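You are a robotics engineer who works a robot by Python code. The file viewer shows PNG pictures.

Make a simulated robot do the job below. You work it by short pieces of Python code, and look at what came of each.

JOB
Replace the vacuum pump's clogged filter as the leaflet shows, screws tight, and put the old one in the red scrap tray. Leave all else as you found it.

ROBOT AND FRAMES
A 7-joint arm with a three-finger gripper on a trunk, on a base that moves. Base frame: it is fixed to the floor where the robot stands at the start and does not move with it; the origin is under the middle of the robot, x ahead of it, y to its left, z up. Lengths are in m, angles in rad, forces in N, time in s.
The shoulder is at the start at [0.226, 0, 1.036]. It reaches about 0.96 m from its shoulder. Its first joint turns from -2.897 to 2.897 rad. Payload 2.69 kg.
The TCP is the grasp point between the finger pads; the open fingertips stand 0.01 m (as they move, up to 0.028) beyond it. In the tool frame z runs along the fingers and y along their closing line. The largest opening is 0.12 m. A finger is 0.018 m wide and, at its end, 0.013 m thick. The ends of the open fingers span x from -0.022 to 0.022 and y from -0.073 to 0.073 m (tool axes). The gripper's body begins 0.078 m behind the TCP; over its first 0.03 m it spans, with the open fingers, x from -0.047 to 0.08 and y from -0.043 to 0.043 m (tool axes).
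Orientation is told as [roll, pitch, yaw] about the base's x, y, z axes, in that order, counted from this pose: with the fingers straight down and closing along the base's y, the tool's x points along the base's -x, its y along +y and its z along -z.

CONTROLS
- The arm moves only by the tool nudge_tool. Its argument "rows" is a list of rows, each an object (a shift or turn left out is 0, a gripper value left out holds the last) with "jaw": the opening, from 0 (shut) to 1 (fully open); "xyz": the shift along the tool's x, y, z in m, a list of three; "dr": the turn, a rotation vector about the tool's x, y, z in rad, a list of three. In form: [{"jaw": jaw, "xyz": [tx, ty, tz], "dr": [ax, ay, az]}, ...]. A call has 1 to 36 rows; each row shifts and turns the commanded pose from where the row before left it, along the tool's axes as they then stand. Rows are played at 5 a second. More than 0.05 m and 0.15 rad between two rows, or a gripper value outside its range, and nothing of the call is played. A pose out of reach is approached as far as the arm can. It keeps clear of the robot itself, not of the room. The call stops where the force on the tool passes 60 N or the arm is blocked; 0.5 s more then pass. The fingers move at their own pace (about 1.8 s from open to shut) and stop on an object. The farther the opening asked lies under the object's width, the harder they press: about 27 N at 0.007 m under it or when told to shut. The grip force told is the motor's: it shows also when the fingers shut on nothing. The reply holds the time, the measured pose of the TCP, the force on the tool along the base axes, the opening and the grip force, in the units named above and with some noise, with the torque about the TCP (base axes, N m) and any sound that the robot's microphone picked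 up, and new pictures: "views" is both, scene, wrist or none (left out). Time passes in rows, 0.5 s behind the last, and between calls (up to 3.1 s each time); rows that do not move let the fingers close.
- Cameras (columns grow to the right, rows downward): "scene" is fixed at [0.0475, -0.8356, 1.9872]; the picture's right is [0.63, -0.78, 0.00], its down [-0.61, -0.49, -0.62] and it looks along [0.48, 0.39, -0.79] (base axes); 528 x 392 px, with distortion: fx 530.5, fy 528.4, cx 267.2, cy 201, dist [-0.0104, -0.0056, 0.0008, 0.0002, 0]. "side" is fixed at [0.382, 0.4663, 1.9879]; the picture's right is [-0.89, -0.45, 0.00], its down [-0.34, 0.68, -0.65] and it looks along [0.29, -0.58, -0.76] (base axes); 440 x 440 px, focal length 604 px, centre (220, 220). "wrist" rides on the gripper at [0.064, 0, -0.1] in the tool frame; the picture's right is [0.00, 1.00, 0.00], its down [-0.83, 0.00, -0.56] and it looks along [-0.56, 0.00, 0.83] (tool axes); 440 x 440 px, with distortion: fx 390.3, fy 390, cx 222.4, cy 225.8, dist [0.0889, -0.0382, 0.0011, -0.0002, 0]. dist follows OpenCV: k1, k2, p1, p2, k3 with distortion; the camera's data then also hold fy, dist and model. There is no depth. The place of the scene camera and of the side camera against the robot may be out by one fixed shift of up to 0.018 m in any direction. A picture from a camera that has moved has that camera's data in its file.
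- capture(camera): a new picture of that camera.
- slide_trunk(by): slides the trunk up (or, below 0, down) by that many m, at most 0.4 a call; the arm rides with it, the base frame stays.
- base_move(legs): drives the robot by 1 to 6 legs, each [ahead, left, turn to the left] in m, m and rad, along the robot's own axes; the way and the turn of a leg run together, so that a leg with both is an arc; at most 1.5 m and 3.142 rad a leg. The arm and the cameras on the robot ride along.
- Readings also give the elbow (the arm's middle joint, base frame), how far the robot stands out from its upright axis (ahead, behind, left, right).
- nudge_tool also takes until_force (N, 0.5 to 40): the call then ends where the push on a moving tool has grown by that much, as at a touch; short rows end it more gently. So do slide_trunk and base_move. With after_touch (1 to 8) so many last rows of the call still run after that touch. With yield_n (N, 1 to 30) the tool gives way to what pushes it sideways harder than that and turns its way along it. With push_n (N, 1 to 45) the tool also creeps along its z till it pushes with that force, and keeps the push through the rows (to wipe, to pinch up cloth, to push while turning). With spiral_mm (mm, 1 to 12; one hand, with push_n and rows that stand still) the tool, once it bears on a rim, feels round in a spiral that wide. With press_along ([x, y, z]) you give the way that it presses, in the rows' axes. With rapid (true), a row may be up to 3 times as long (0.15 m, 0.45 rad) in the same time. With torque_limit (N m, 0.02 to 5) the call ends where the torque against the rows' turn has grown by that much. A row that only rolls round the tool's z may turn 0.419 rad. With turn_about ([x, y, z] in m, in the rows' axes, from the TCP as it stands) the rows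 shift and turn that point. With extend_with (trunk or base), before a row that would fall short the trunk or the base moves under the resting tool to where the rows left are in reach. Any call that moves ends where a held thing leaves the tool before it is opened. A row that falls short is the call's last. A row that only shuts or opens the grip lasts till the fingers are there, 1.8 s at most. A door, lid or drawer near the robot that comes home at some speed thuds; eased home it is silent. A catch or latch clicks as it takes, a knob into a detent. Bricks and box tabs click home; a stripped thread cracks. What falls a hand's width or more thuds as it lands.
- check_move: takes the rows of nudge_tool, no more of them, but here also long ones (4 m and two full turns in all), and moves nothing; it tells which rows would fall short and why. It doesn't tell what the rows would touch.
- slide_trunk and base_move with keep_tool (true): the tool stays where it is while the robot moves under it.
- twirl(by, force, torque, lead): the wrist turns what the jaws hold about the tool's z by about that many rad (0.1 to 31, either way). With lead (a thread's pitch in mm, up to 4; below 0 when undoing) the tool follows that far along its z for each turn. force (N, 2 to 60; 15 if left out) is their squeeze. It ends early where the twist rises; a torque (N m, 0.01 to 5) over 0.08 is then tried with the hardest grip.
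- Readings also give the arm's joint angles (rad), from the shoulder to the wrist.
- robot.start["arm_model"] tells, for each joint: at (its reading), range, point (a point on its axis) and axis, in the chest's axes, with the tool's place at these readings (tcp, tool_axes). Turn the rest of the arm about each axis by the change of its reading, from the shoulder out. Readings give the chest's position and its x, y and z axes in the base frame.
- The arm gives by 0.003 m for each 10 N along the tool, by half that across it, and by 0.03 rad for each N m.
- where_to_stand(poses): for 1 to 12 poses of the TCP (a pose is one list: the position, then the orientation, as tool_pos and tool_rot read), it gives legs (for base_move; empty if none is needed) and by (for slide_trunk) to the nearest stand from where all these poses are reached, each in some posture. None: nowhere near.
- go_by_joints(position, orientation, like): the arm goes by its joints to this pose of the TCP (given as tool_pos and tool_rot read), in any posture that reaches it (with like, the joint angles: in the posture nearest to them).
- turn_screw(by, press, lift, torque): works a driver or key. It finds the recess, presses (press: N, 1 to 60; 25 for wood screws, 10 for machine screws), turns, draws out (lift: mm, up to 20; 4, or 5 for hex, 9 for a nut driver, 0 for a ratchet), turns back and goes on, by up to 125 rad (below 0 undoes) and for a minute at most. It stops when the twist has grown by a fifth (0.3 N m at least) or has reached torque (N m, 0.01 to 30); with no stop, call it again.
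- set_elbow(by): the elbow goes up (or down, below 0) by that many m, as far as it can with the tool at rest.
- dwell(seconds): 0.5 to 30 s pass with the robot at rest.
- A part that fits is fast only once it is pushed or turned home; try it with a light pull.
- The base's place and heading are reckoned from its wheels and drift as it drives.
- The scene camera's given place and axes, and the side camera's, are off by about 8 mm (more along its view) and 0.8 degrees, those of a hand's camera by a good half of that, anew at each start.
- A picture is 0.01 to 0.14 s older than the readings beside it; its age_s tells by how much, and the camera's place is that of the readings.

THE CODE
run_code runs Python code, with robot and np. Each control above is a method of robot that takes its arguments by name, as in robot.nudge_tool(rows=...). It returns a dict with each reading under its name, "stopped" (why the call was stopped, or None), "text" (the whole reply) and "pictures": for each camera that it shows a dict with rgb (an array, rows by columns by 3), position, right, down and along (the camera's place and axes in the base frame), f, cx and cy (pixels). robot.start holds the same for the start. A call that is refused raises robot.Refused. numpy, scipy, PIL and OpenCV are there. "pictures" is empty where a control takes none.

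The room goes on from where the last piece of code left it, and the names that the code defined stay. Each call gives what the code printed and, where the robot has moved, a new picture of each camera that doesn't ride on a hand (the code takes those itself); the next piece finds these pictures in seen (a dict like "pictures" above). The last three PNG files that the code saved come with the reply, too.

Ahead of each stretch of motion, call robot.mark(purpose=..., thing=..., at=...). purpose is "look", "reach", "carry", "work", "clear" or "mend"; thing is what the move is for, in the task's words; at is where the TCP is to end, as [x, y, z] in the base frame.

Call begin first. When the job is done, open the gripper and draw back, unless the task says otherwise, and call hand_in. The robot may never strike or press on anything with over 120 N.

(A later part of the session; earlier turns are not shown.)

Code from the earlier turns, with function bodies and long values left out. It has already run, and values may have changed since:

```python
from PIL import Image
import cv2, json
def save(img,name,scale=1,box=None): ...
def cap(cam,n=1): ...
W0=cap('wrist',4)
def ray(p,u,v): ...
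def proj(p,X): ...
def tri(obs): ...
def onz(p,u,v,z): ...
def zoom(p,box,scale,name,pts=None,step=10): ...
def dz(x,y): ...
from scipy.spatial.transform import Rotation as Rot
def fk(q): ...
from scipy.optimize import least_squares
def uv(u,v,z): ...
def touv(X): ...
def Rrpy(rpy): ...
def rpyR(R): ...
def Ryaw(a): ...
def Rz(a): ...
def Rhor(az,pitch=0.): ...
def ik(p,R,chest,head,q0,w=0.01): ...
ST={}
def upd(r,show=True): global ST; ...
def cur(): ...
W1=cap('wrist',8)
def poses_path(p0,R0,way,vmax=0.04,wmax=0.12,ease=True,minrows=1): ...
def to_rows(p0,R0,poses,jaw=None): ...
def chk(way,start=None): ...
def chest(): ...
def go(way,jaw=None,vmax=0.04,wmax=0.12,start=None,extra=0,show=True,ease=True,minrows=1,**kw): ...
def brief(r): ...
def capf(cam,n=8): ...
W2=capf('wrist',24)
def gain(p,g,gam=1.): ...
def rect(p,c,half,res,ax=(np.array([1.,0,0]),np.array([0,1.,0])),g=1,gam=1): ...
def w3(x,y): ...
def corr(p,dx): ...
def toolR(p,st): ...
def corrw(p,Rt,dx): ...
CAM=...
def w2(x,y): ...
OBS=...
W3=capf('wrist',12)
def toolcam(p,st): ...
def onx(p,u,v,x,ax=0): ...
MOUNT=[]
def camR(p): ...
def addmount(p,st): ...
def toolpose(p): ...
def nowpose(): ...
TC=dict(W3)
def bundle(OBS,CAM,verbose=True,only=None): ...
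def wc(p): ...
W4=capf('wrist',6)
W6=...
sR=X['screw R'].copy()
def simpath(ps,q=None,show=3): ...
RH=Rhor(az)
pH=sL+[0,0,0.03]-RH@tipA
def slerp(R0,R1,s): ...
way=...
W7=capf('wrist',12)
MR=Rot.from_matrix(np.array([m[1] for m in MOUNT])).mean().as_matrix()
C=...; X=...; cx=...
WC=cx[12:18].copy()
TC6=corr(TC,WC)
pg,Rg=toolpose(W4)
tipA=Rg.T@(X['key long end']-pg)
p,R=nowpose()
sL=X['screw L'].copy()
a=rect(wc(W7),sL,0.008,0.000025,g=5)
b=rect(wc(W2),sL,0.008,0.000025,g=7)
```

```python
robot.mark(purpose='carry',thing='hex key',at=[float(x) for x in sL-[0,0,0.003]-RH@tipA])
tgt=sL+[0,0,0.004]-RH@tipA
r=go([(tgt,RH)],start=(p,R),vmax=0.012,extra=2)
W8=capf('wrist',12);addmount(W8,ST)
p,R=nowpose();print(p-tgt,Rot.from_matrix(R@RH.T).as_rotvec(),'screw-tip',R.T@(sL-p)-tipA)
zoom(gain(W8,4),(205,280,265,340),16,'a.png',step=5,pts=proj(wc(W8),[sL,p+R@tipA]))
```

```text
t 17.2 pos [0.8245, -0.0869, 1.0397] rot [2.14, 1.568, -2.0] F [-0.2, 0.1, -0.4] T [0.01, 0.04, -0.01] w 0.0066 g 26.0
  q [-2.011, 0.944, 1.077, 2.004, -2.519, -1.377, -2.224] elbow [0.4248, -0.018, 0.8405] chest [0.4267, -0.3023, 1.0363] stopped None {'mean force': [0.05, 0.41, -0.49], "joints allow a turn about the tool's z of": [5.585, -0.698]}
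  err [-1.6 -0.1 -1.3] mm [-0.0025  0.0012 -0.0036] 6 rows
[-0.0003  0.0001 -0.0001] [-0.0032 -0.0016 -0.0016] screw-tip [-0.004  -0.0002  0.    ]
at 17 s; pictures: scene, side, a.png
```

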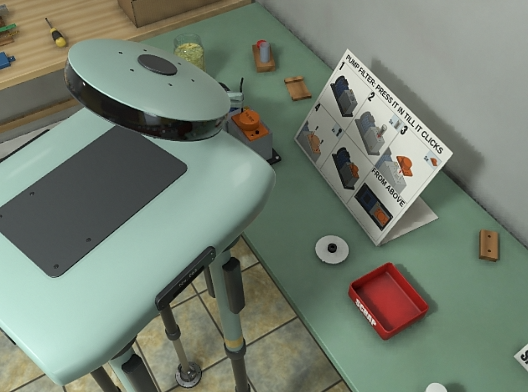

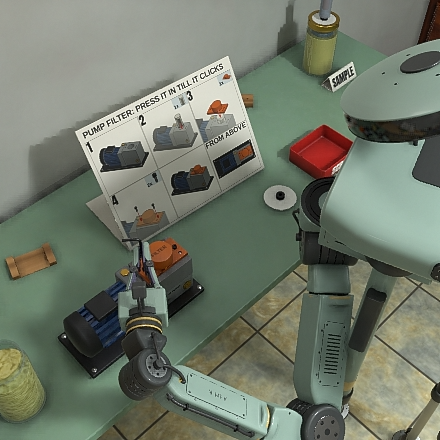

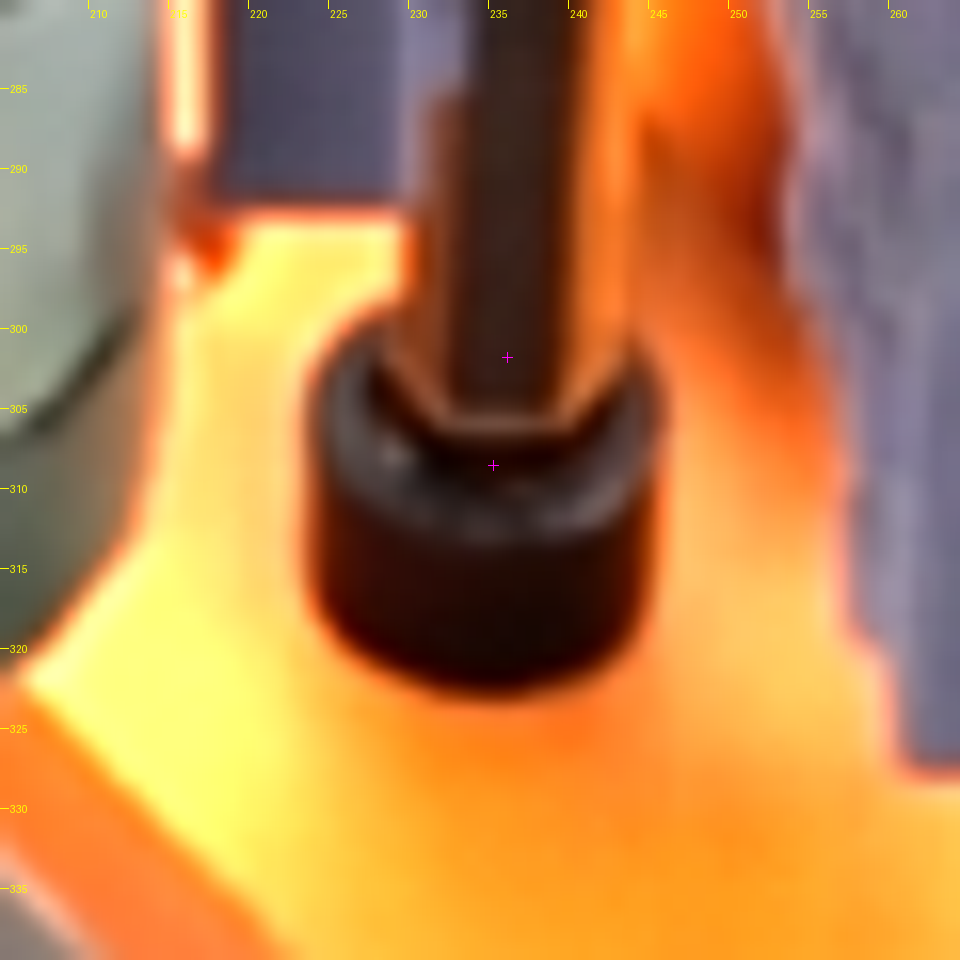

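```python
S2=capf('scene',12);D2=capf('side',12)
def fixc(p,name):
    q=dict(C[name]);q['rgb']=p['rgb'];q['f32']=p.get('f32',p['rgb'].astype(np.float32));return q
kp=[p+R@(tipA+[s,0,0]) for s in (0,0.02,0.04,0.06,0.08,0.0915)]
zoom(gain(S2,1.5),(222,62,272,142),14,'a.png',step=5,pts=proj(C['S'],kp+[sL,X['screw R'],X['pin R']]))
zoom(gain(W8,1.3),(0,0,440,440),3,'b.png',step=50,pts=proj(wc(W8),[X[k] for k in ('screw L','pin L','cover corner near L','leaf back L')]))
```

```text
at 17 s; pictures: a.png, b.png
```

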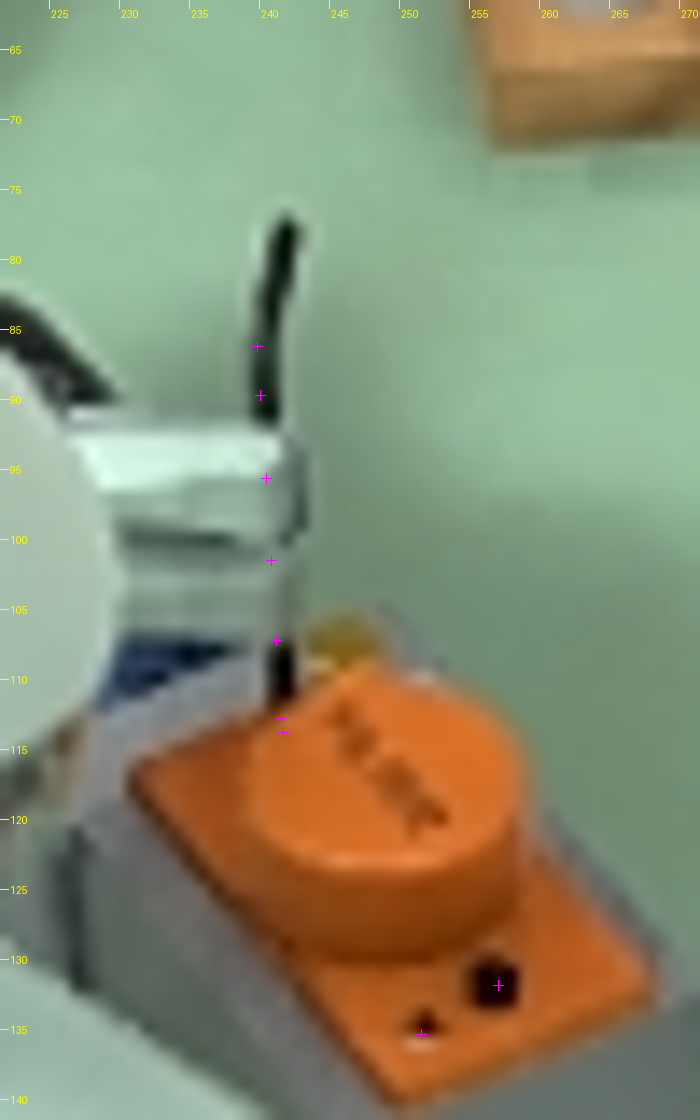

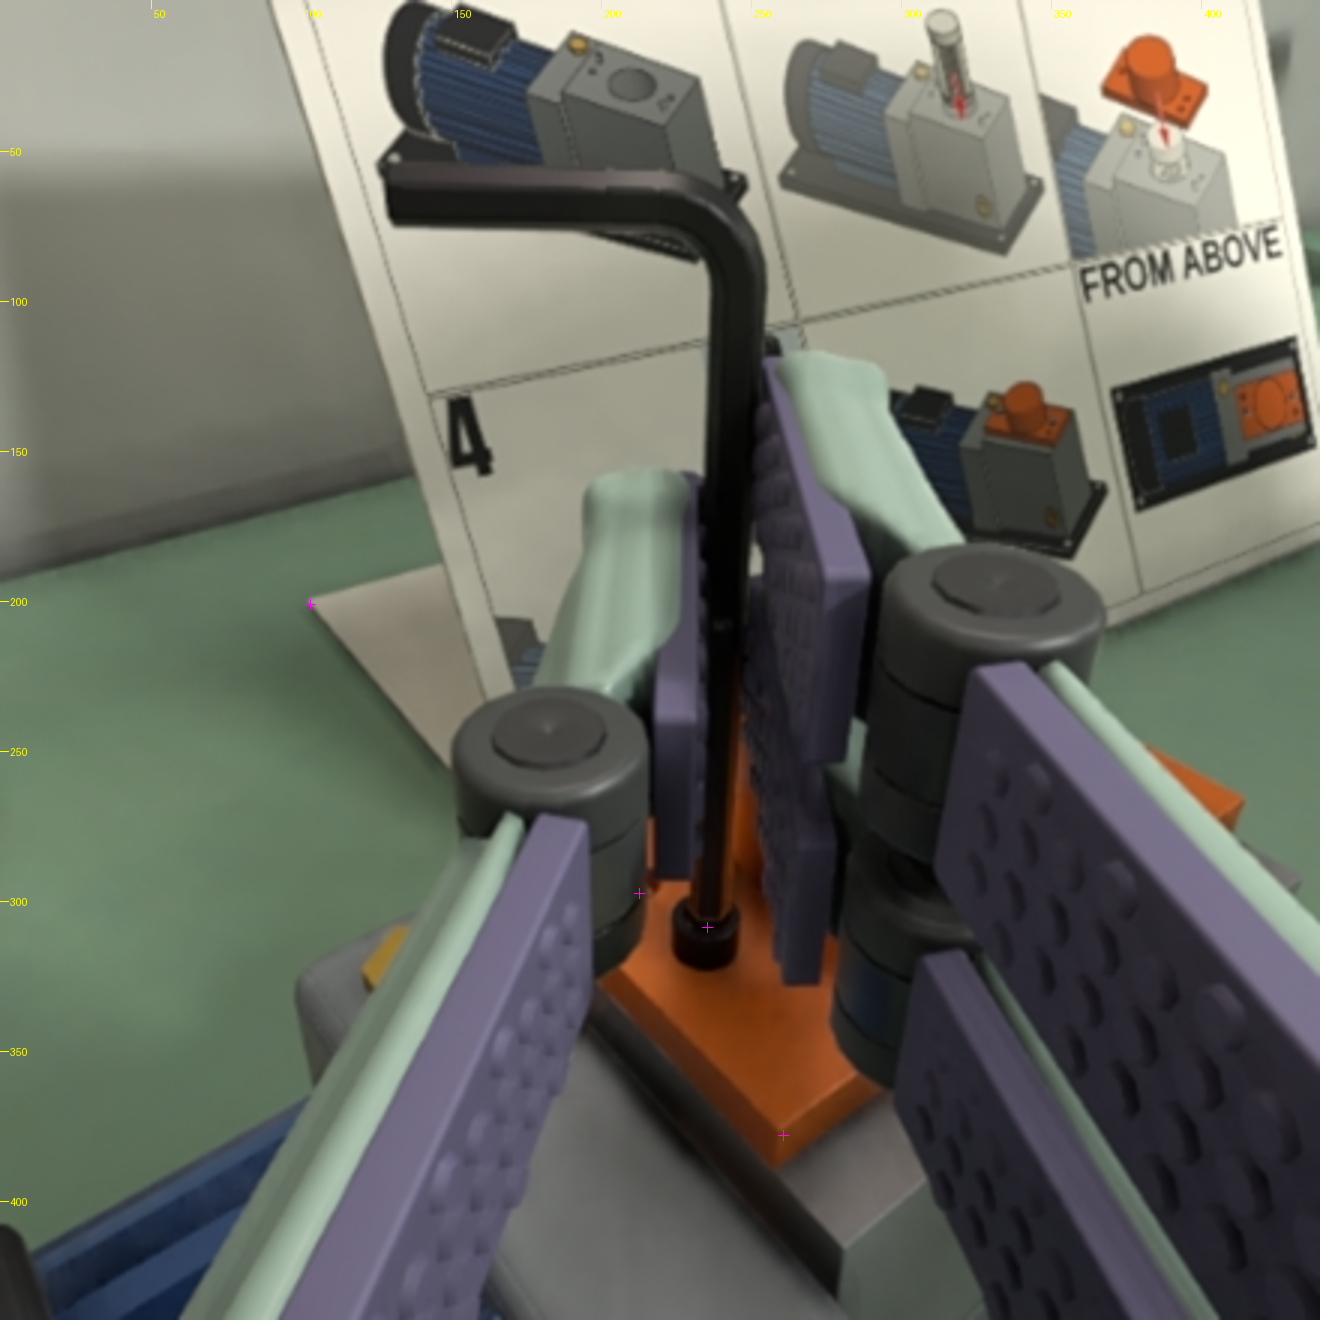

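```python
p8,R8=nowpose()
rows=[{'xyz':[-0.0006,-0.0002,0]}]+[{'xyz':[-0.0006,0,0]}]*13
r=upd(robot.nudge_tool(rows=rows,until_force=3.0),False);brief(r)
W9=capf('wrist',12);addmount(W9,ST)
p,R=nowpose();print('moved',R.T@(p-p8),Rot.from_matrix(R@R8.T).as_rotvec(),'F tool',R.T@r['wrist_force'],'T tool',R.T@r['ft_torque'])
zoom(gain(W9,4),(205,280,265,340),16,'a.png',step=5,pts=proj(wc(W9),[sL,p+R@tipA]))
```

```text
t 18.8 pos [0.8256, -0.0859, 1.0398] rot [2.0, 1.568, -2.139] F [0.8, 0.9, 0.5] T [0.01, 0.0, 0.0] w 0.0066 g 26.4
  q [-2.012, 0.942, 1.079, 2.004, -2.517, -1.379, -2.222] elbow [0.4266, -0.0174, 0.8404] chest [0.4268, -0.3023, 1.0362] stopped stopped in row 5: the force on the tool changed by as much as was asked; the commanded pose now lies on the row's line, as far along as the tool got {"joints allow a turn about the tool's z of": [5.585, -0.698], 'stopped in row 5': "the force on the tool changed by as much as was asked; the commanded pose now lies on the row's line, as far along as the tool got"}
moved [-0.0007 -0.0006 -0.0016] [-0.0006  0.0024 -0.0014] F tool [ 0.5041 -1.1587 -0.3213] T tool [ 0.     -0.0084  0.0054]
at 19 s; pictures: scene, side, a.png
```

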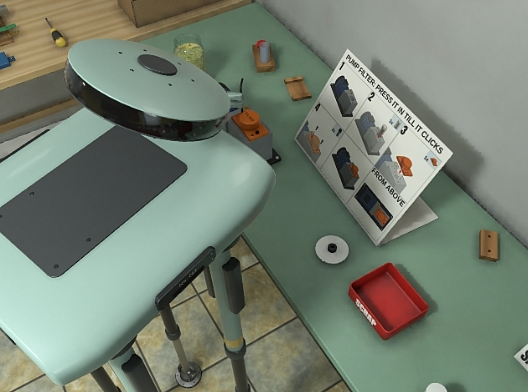

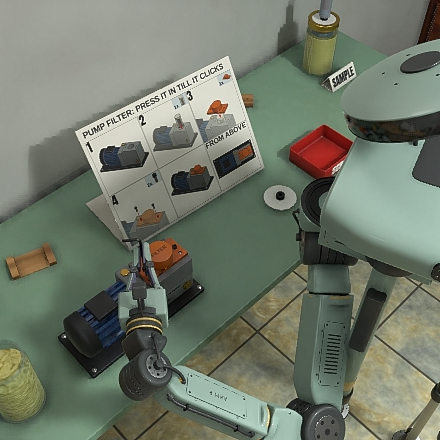

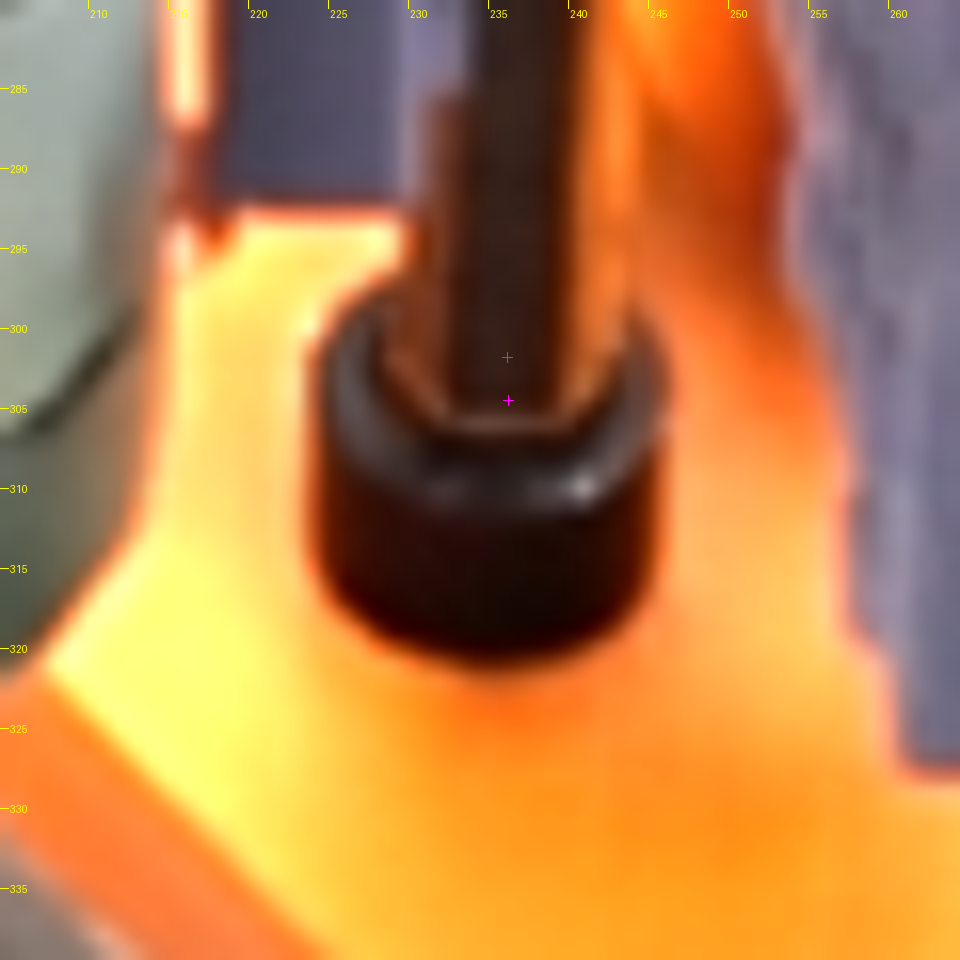

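```python
p9,R9=nowpose()
rows=[{'xyz':[0,-0.0002,-0.0008]}]+[{'xyz':[-0.0006,0,0]}]*10
r=upd(robot.nudge_tool(rows=rows,until_force=5.0),False);brief(r)
W10=capf('wrist',12);addmount(W10,ST)
p,R=nowpose();print('moved',R.T@(p-p9),Rot.from_matrix(R@R9.T).as_rotvec(),'F tool',R.T@r['wrist_force'],'T tool',R.T@r['ft_torque'])
zoom(gain(W10,4),(205,280,265,340),16,'a.png',step=5,pts=proj(wc(W10),[sL,p+R@tipA]))
```

```text
t 20.9 pos [0.8255, -0.0855, 1.0393] rot [2.5, 1.567, -1.64] F [0.9, 0.2, 0.0] T [0.0, 0.02, -0.02] w 0.0066 g 26.5
  q [-2.011, 0.941, 1.077, 2.0, -2.517, -1.382, -2.22] elbow [0.4234, -0.0156, 0.8365] chest [0.4268, -0.3024, 1.0362] stopped stopped in row 8: the force on the tool changed by as much as was asked; the commanded pose now lies on the row's line, as far along as the tool got {"joints allow a turn about the tool's z of": [5.585, -0.698], 'stopped in row 8': "the force on the tool changed by as much as was asked; the commanded pose now lies on the row's line, as far along as the tool got"}
moved [-0.0014  0.0002 -0.0004] [ 0.0006 -0.0027  0.0012] F tool [-0.001  -0.8643  0.3208] T tool [-0.0199 -0.0109 -0.0169]
at 21 s; pictures: scene, side, a.png
```

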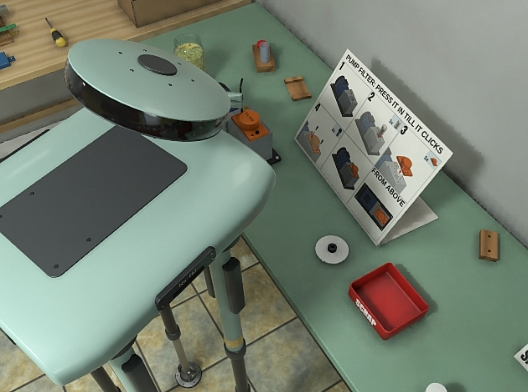

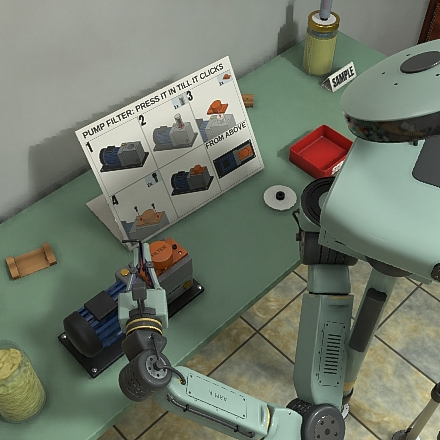

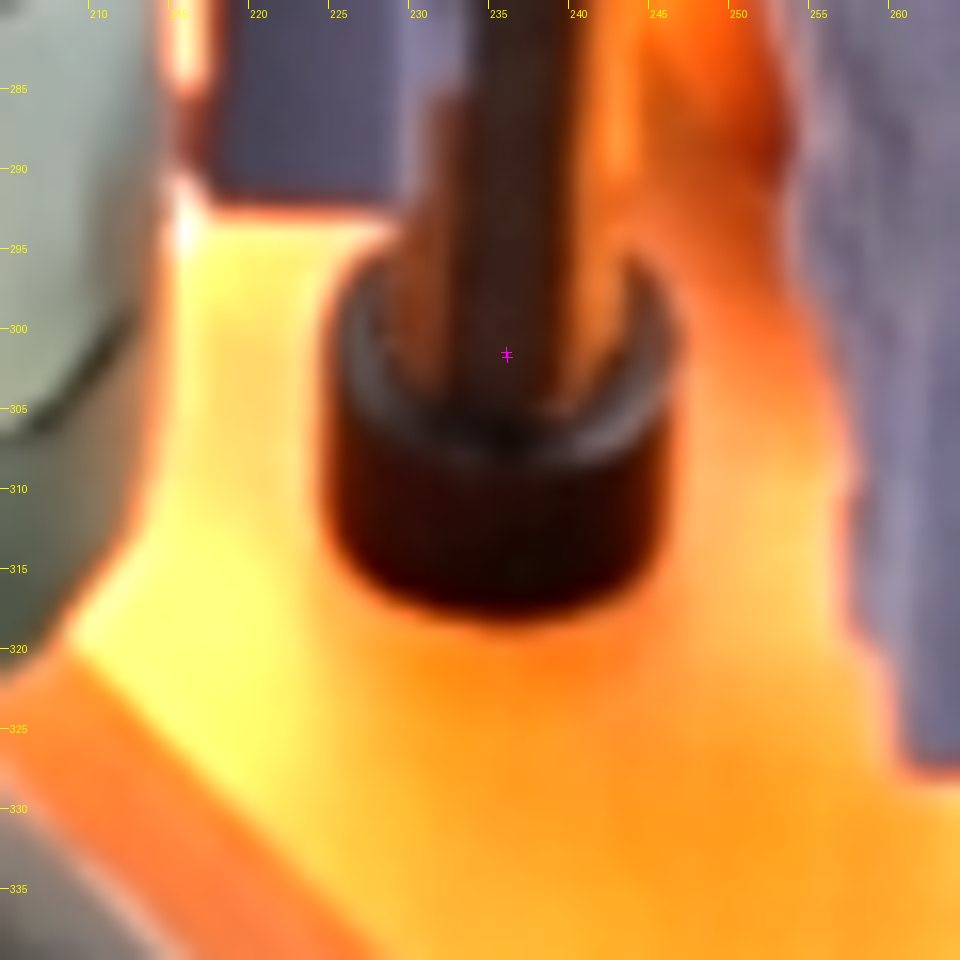

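```python
def gray(p,g=1.): 
    a=p['f32'] if 'f32' in p else p['rgb'].astype(np.float32)
    return np.clip(a.mean(2)*g,0,255).astype(np.float32)
def track(A,B,px,win=11,guess=None):
    a=gray(A);b=gray(B);out=[]
    for i,(u,v) in enumerate(px):
        T=cv2.getRectSubPix(a,(win,win),(float(u),float(v)))
        g=(u,v) if guess is None else guess[i]
        def f(d):
            P=cv2.getRectSubPix(b,(win,win),(float(g[0]+d[0]),float(g[1]+d[1])))
            return (((P-P.mean())/(P.std()+1e-3))-((T-T.mean())/(T.std()+1e-3))).ravel().astype(float)
        best=min(((np.sum(f((x,y))**2),x,y) for x in range(-5,6) for y in range(-5,6)))
        s=least_squares(f,[best[1]+.01,best[2]+.01],diff_step=None,jac=lambda d:np.stack([(f(d+np.array([.25,0]))-f(d-np.array([.25,0])))/.5,(f(d+np.array([0,.25]))-f(d-np.array([0,.25])))/.5],1))
        out.append((g[0]+s.x[0],g[1]+s.x[1],s.cost*2/win**2))
    return np.array(out)
LP=np.array([X[k] for k in('leaflet TL','leaflet TR','leaflet BL','leaflet BR')]);Lc=LP.mean(0);Ln=np.linalg.svd(LP-Lc)[2][2]
def onplane(p,u,v,c,n):
    o,r=ray(p,u,v);return o+r*((c-o)@n)/(r@n)
def relpose(A,B,px,XX,win=11):
    Ac=wc(A);Bc=wc(B);t=track(A,B,px,win,proj(Bc,XX));ok=t[:,2]<0.15
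    p,R=toolpose(A)
    def cam(x):
        Rr=Rot.from_rotvec(R@x[3:]).as_matrix();q=dict(Ac);piv=p+R@tipA
        q['position']=piv+Rr@(Ac['position']-piv)+R@x[:3]
        for k in('right','down','along'):q[k]=Rr@Ac[k]
        return q
    s=least_squares(lambda x:(proj(cam(x),XX[ok])-t[ok,:2]).ravel(),np.zeros(6),x_scale=1e-3,loss='soft_l1',f_scale=0.2)
    print('n',ok.sum(),'rms',np.sqrt(np.mean(s.fun**2)).round(2),'tip shift (tool)',np.round(s.x[:3]*1000,2),'rot',s.x[3:])
    return s.x
A=wc(W8)
pl=[w3(*a) for a in[(577,44),(632,85),(430,393),(470,440),(798,320),(1069,265),(1090,290),(1200,258),(984,206),(1151,55),(1120,398),(1140,500),(1052,517),(1025,405),(922,70),(1127,127)]]
XX=[onplane(A,*a,Lc,Ln) for a in pl];px=list(pl)
for a,z in[(w3(310,598),0.861),(w3(777,1129),0.9775),(w3(777,1165),0.972),(w3(1243,798),0.9775),(w3(842,1247),0.971),(w3(365,972),0.969),((235,321),0.9775)]:
    px.append(a);XX.append(onz(A,*a,z))
XX=np.array(XX)
relpose(W8,W9,px,XX);relpose(W8,W10,px,XX);
```

```text
n 23 rms 0.12 tip shift (tool) [-0.54 -0.09 -0.36] rot [ 0.0001 -0.0016 -0.0001]
n 23 rms 0.13 tip shift (tool) [-1.4  -0.37 -1.04] rot [0.0002 0.0003 0.0002]
at 21 s; pictures: none, as the robot has not moved
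```

```python
def hexang(p,c,rad=0.0031,res=0.00005,name=None):
    n=int(0.012/res);a=(np.arange(n)-(n-1)/2)*res;A_,B_=np.meshgrid(a,a)
    Xp=np.array(c)+A_[...,None]*np.array([1.,0,0])+B_[...,None]*np.array([0,1.,0])
    uvv=proj(p,Xp.reshape(-1,3)).reshape(n,n,2).astype(np.float32)
    im=cv2.remap(p['f32'][...,1:].mean(2),uvv[...,0],uvv[...,1],cv2.INTER_LANCZOS4)
    im=cv2.GaussianBlur(im,(0,0),2)
    gy,gx=np.gradient(im);m=(np.hypot(A_,B_)<rad)
    w=(gx**2+gy**2)*m;th=np.arctan2(gy,gx)
    z=(w*np.exp(6j*th)).sum()/w.sum()
    return np.degrees(np.angle(z)/6)%60,abs(z)
for nm,p_,px_ in(('L W2',W2,(279.7,175.2)),('L W7',W7,(234,354.8)),('R W2',W2,(133.8,89.7))):
    c=onz(wc(p_),*px_,sL[2])
    print(nm,[np.round(hexang(wc(p_),c,rr),2) for rr in(0.002,0.0024,0.0028)])
# roll of the key in the grip
for px_ in((128.5,64),(200,66),(246,110)): print(onx(TC6,*px_,0.038) if px_[1]<70 else onx(TC6,*px_,0.0212,2))
print(np.degrees(np.arctan2(R[1,2],R[0,2])))
```

```text
L W2 [array([9.46, 0.33], dtype=float32), array([11.42,  0.07], dtype=float32), array([43.79,  0.1 ], dtype=float32)]
L W7 [array([13.4 ,  0.35], dtype=float32), array([11.06,  0.37], dtype=float32), array([10.84,  0.27], dtype=float32)]
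R W2 [array([8.64, 0.58], dtype=float32), array([8.7 , 0.58], dtype=float32), array([9.31, 0.49], dtype=float32)]
[ 0.038  -0.0337  0.0227]
[ 0.038  -0.0134  0.0223]
[0.0261 0.0003 0.0212]
-57.10735003985382
at 21 s; pictures: none, as the robot has not moved
```

```python
robot.mark(purpose='work',thing='hex key into the screw',at=[float(x) for x in p-[0,0,0.003]])
rows=[{'xyz':[0.0003,0,0],'dr':[0.045,0,0]},{'dr':[0.045,0,0]},{'dr':[0.045,0,0]},{},{}]+[{'xyz':[-0.0007,0,0]}]*9
r=upd(robot.nudge_tool(rows=rows,until_force=7.0,turn_about=[float(x) for x in tipA]),False);brief(r)
W11=capf('wrist',12);addmount(W11,ST)
p,R=nowpose();print('F tool',R.T@r['wrist_force'],'T tool',R.T@r['ft_torque'],np.degrees(np.arctan2(R[1,2],R[0,2])))
zoom(gain(W11,4),(205,275,265,335),16,'a.png',step=5,pts=proj(wc(W11),[sL,p+R@tipA]))
relpose(W8,W11,px,XX);
```

```text
t 24.2 pos [0.8223, -0.0881, 1.037] rot [1.897, 1.566, -2.107] F [-0.8, 0.6, 0.2] T [0.0, 0.01, -0.05] w 0.0066 g 25.9
  q [-2.073, 0.857, 1.052, 2.103, -2.395, -1.314, -2.316] elbow [0.4158, -0.04, 0.8146] chest [0.4265, -0.302, 1.0364] stopped stopped in row 14: the force on the tool changed by as much as was asked; the commanded pose now lies on the row's line, as far along as the tool got {"joints allow a turn about the tool's z of": [5.585, 0.0], 'stopped in row 14': "the force on the tool changed by as much as was asked; the commanded pose now lies on the row's line, as far along as the tool got"}
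F tool [ 0.2026  0.2156 -0.9759] T tool [-0.05   -0.0065 -0.0077] -49.32153105888851
n 18 rms 0.38 tip shift (tool) [-4.12 -0.3  -0.87] rot [ 0.1356 -0.0005  0.0002]
at 24 s; pictures: scene, side, a.png
```

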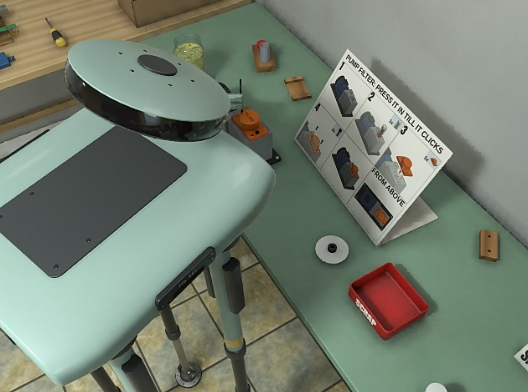

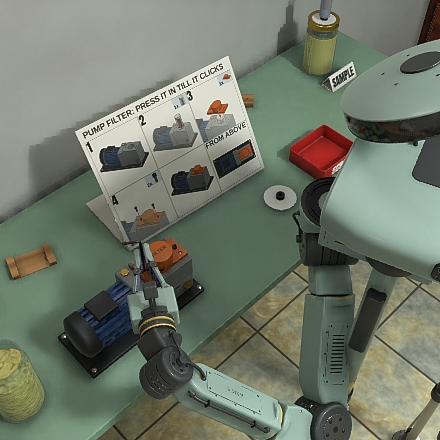

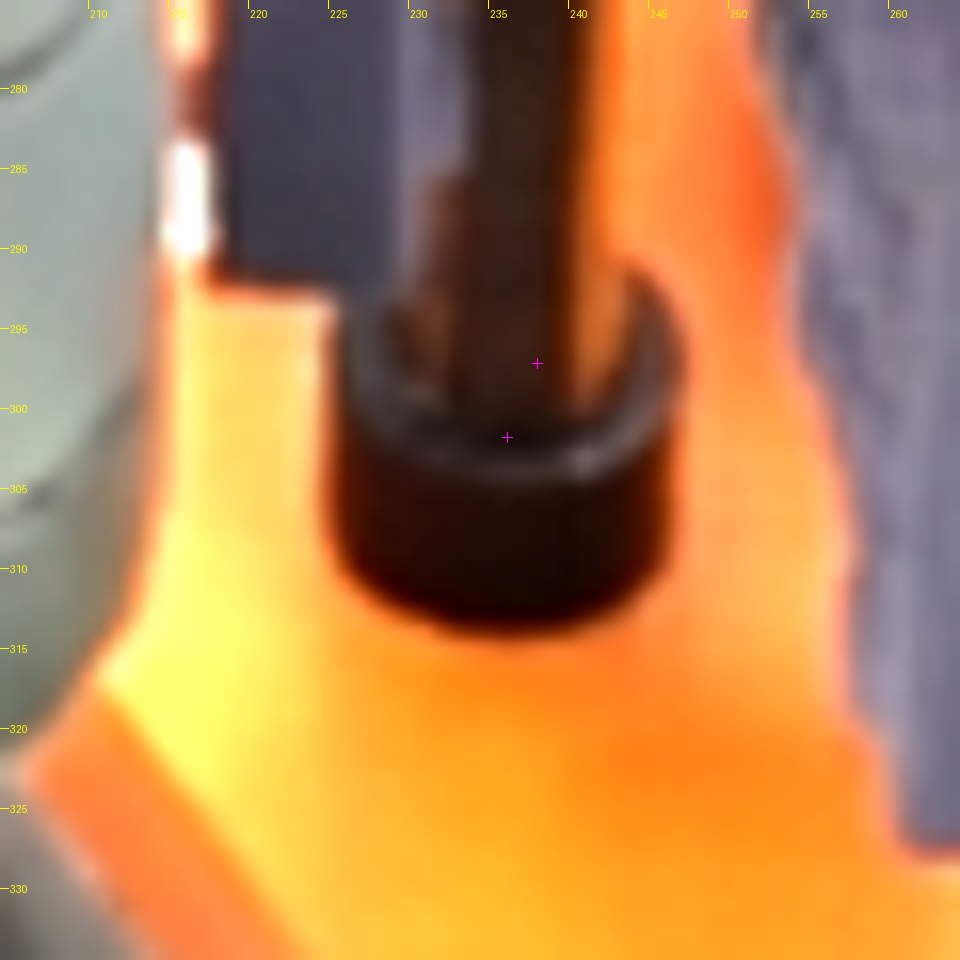

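```python
robot.mark(purpose='clear',thing='hex key',at=[float(x) for x in p])
HOR=nowpose()
r=upd(robot.nudge_tool(rows=[{'jaw':0.14},{},{}]),False);brief(r)
W12=capf('wrist',8);addmount(W12,ST)
zoom(gain(W12,1.6),(100,30,340,340),4,'a.png',step=20,pts=[(128.5,64),(246,110)])
```

```text
t 25.2 pos [0.8223, -0.0881, 1.037] rot [1.96, 1.567, -2.043] F [0.4, 0.4, 0.3] T [0.0, -0.01, -0.01] w 0.0168 g 0.1
  q [-2.073, 0.857, 1.052, 2.103, -2.395, -1.314, -2.316] elbow [0.4158, -0.04, 0.8146] chest [0.4266, -0.302, 1.0365] stopped None {'mean force': [-0.15, 0.13, 0.01], "joints allow a turn about the tool's z of": [5.585, 0.0]}
at 25 s; pictures: scene, side, a.png
```

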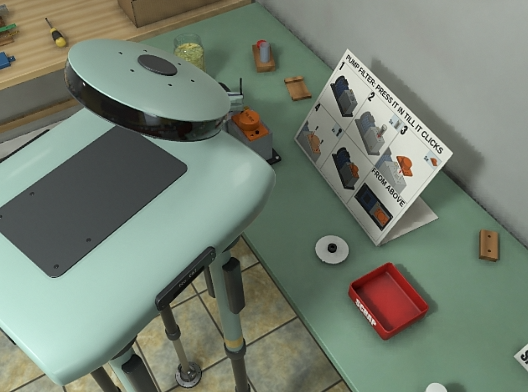

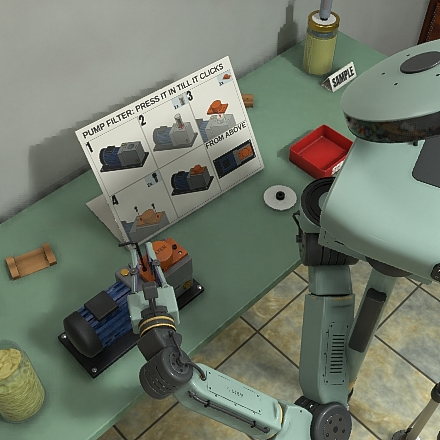

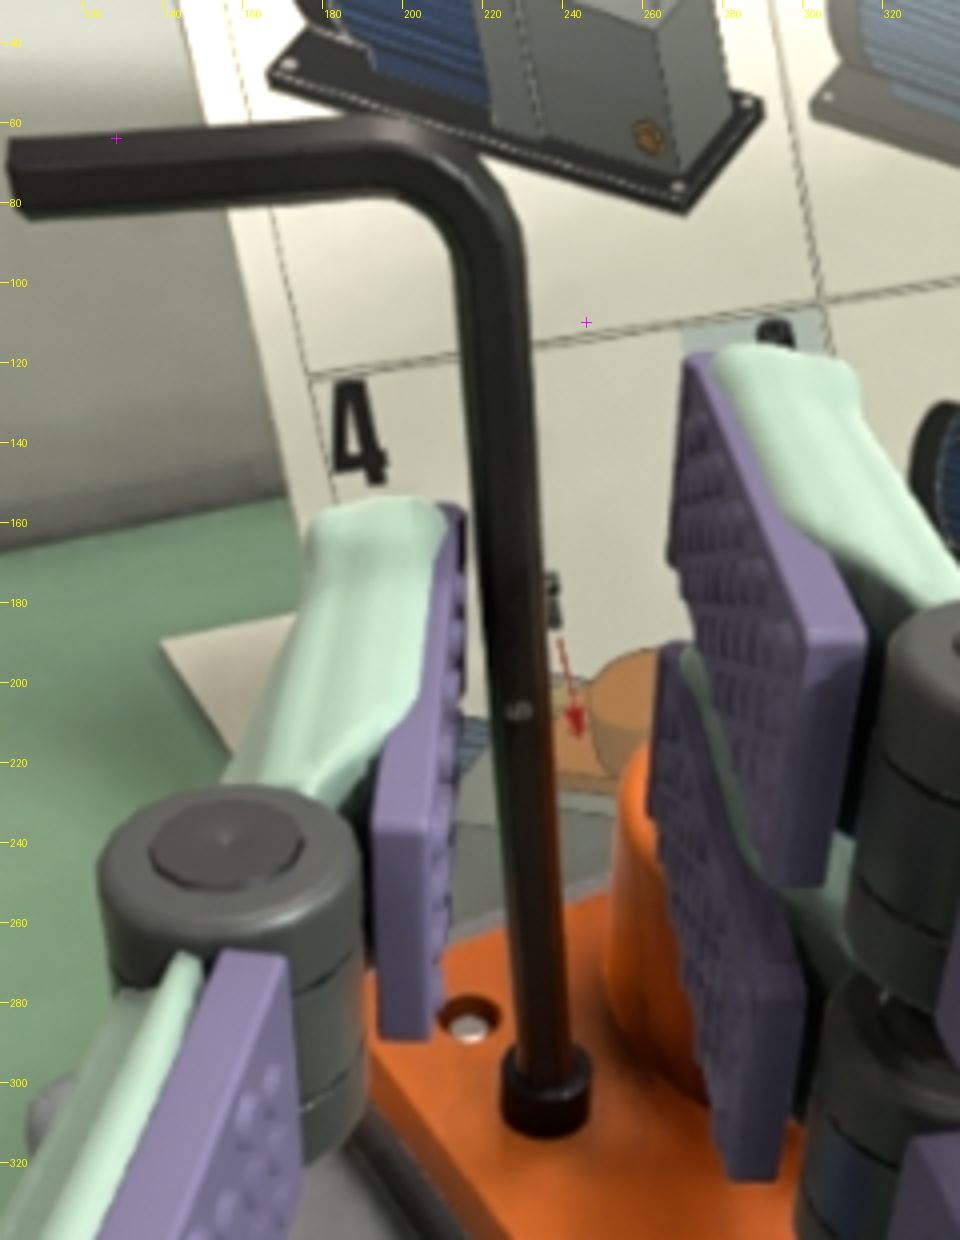

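```python
r=upd(robot.nudge_tool(rows=[{'jaw':0.2},{},{}]),False);brief(r)
W13=capf('wrist',8);addmount(W13,ST)
zoom(gain(W13,1.6),(60,30,340,340),4,'a.png',step=20,pts=[(128.5,64),(246,110),(223,110)])
```

```text
t 26.2 pos [0.8223, -0.0881, 1.037] rot [1.979, 1.567, -2.025] F [-0.9, 1.0, -0.2] T [-0.02, 0.0, 0.01] w 0.0241 g 0.1
  q [-2.073, 0.857, 1.052, 2.103, -2.395, -1.314, -2.316] elbow [0.4158, -0.04, 0.8146] chest [0.4266, -0.302, 1.0365] stopped None {'mean force': [-0.02, 0.19, 0.09], "joints allow a turn about the tool's z of": [5.585, 0.0]}
at 26 s; pictures: scene, side, a.png
```

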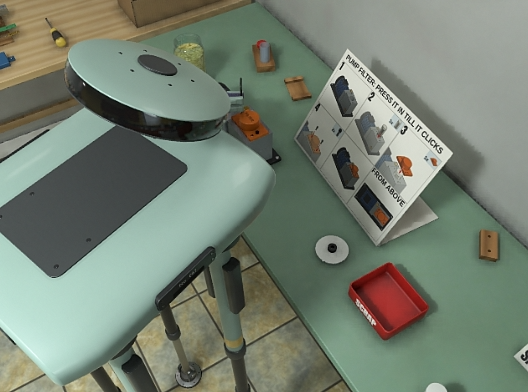

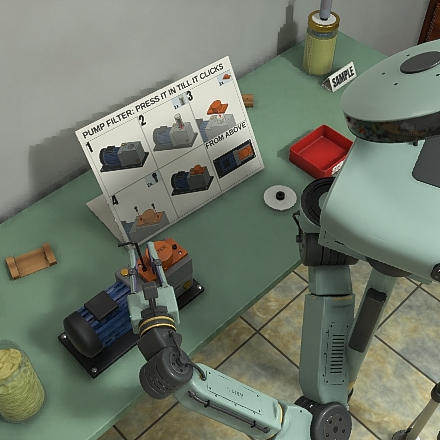

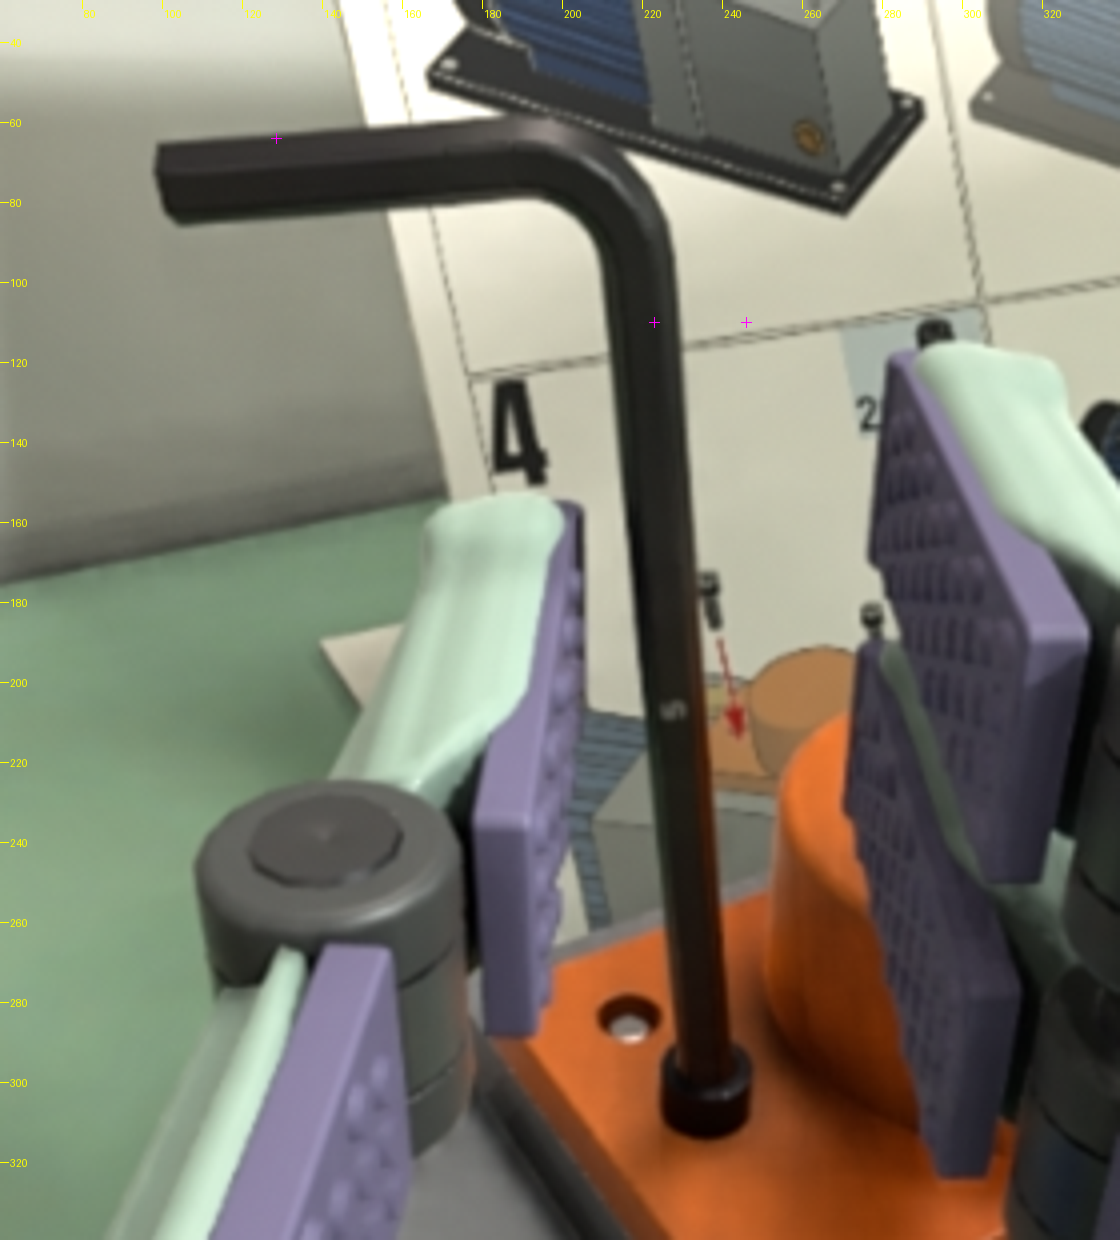

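```python
TC6=corr(TC,WC)
zoom(gain(W6,2.5),(205,110,300,335),6,'a.png',step=10)
for n,(px_,x) in {'single tip':((232.5,158),.009),'single root':((232.5,237),.009),'single root-':((231,292),-.009),'pair tip':((254,119.5),.022),'pair root':((275,190.5),.022),'pair root .004':((268,254),.004),'pair2 root':((262,327),-.022)}.items(): print(n,onx(TC6,*px_,x))
S3=capf('scene',12);D3=capf('side',12)
zoom(gain(S3,1.5),(222,62,272,142),12,'b.png',step=5)
zoom(gain(D3,1.5),(105,230,185,290),14,'c.png',step=5)
```

```text
single tip [ 0.009  -0.0032  0.0248]
single root [ 0.009  -0.0043 -0.0209]
single root- [-0.009  -0.0042 -0.0205]
pair tip [0.022  0.0032 0.0251]
pair root [ 0.022   0.0045 -0.0215]
pair root .004 [ 0.004   0.0045 -0.0208]
pair2 root [-0.022   0.0049 -0.0206]
at 26 s; pictures: a.png, b.png, c.png
```

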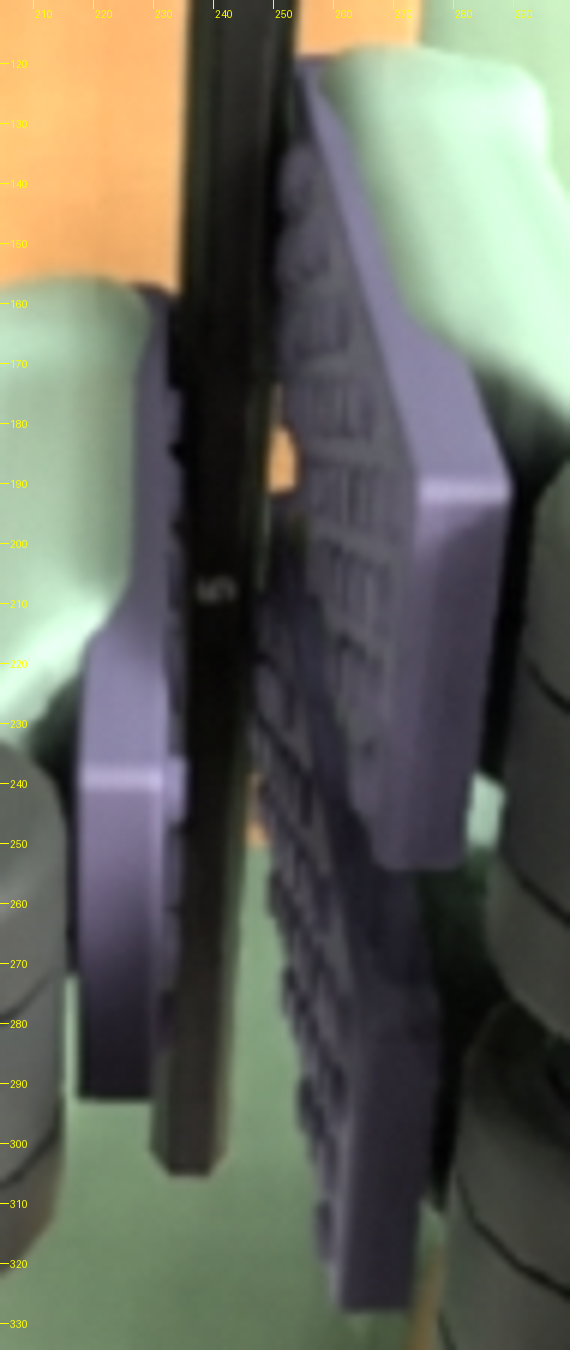

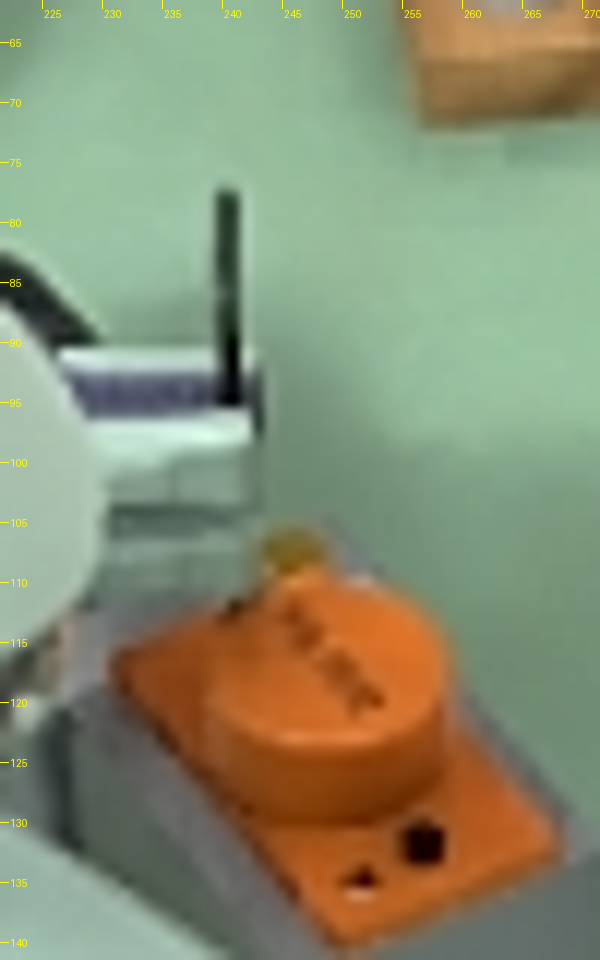

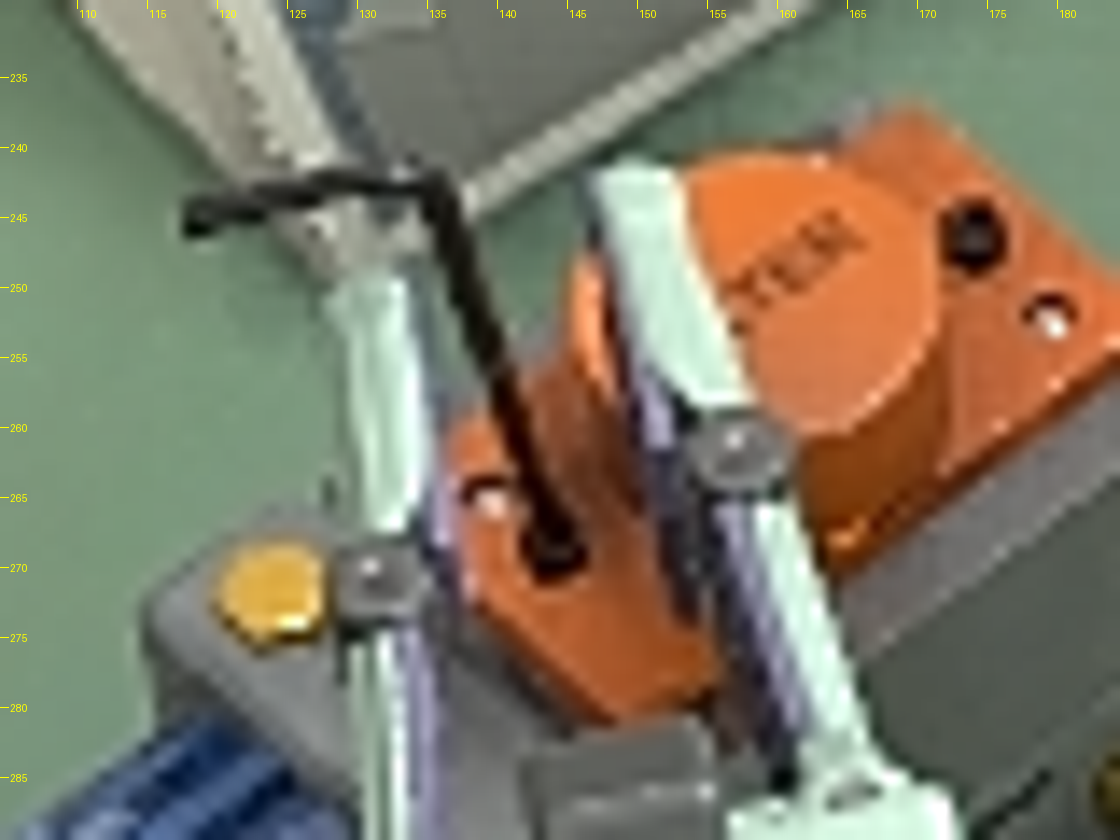

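```python
# key model in its own frame: origin tip, e1 along the long leg (up), e2 along the short leg
KL,KS=0.0918,0.0337
RHn=Rhor(np.radians(-49.3))
m5=onx(TC6,241.3,208,0.0187,2);st0=np.array([0.038,-0.0337,0.0227])
def fkey(x):
    Rr=Rot.from_rotvec(x).as_matrix();T=lambda a:tipA+Rr@(a-tipA)
    r=list(proj(TC6,T(st0))[0]-[99.8,75.2])+list(proj(TC6,T(m5))[0]-[227.8,206.7])
    r.append(proj(TC6,T(np.array([0.0261,0.0003,0.0212])))[0][0]-219);return np.r_[r,x[0]/0.05]
s=least_squares(fkey,np.zeros(3));print(s.x,s.fun)
Rr=Rot.from_rotvec(s.x).as_matrix()
e1=RHn@Rr@np.array([1.,0,0]);e2=RHn@Rr@((st0-tipA)*[0,1,1]/np.linalg.norm((st0-tipA)[1:]));print(e1,e2,np.degrees(np.arctan2(e2[1],e2[0])))
sL=X['screw L'].copy();sL[2]=0.9845;sR=X['screw R'].copy();sR[2]=0.9845
ktip=sL-[0,0,0.0036]
RL=np.stack([e2,np.cross(-e1,e2),-e1],1)
tipL=np.array([-0.0065,0,0.084])
pL=ktip-RL@tipL;print(pL,rpyR(RL))
p,R=nowpose()
def yawpath(a0,a1,n): return [a0+(a1-a0)*(i+1)/n for i in range(n)]
yL=rpyR(RL)[2]
pback=p-0.045*R[:,2]+[0,0,0.012]
Rv=Ryaw(0.75)
way=[(pback,R),(np.array([0.79,-0.045,1.085]),slerp(R,Rv,0.5)),(np.array([0.83,-0.04,1.11]),Rv),(np.array([0.85,-0.06,1.12]),Ryaw(-0.8)),(pL+0.052*e1,RL),(pL,RL)]
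chk(way)
for nm,sc in(('L',sL),('R',sR)):
  for dz_ in (0,0.018):
    P=sc+[0,0,0.0805+dz_]
    w=way[:3]+[(P,Ryaw(0.75)),(P,Ryaw(-1.2)),(P,Ryaw(-3.0)),(P,Ryaw(-1.2)),(P,Ryaw(0.6)),(P,Ryaw(2.0))]
    try: print(nm,dz_,end=' ');chk(w)
    except Exception as e: print(e)
```

```text
[-0.0026 -0.0249 -0.1017] [ 0.3849  0.7004 -0.4413 -0.1378  0.2045 -0.0512]
[0.0933 0.0472 0.9945] [ 0.7832  0.6132 -0.1026] 38.05726732202196
[ 0.8505 -0.0967  1.0638] [-0.0203 -0.1028 -2.4774]
would fall short: row 5 (row 5: the arm would meet the robot's body; short by 0.015 m and 0.698 rad; another posture of the arm reaches the last pose; with extend_with the robot looks for a place from which the rows are in reach)
L 0 every row is in reach
L 0.018 every row is in reach
R 0 every row is in reach
R 0.018 every row is in reach
at 26 s; pictures: scene, side
```

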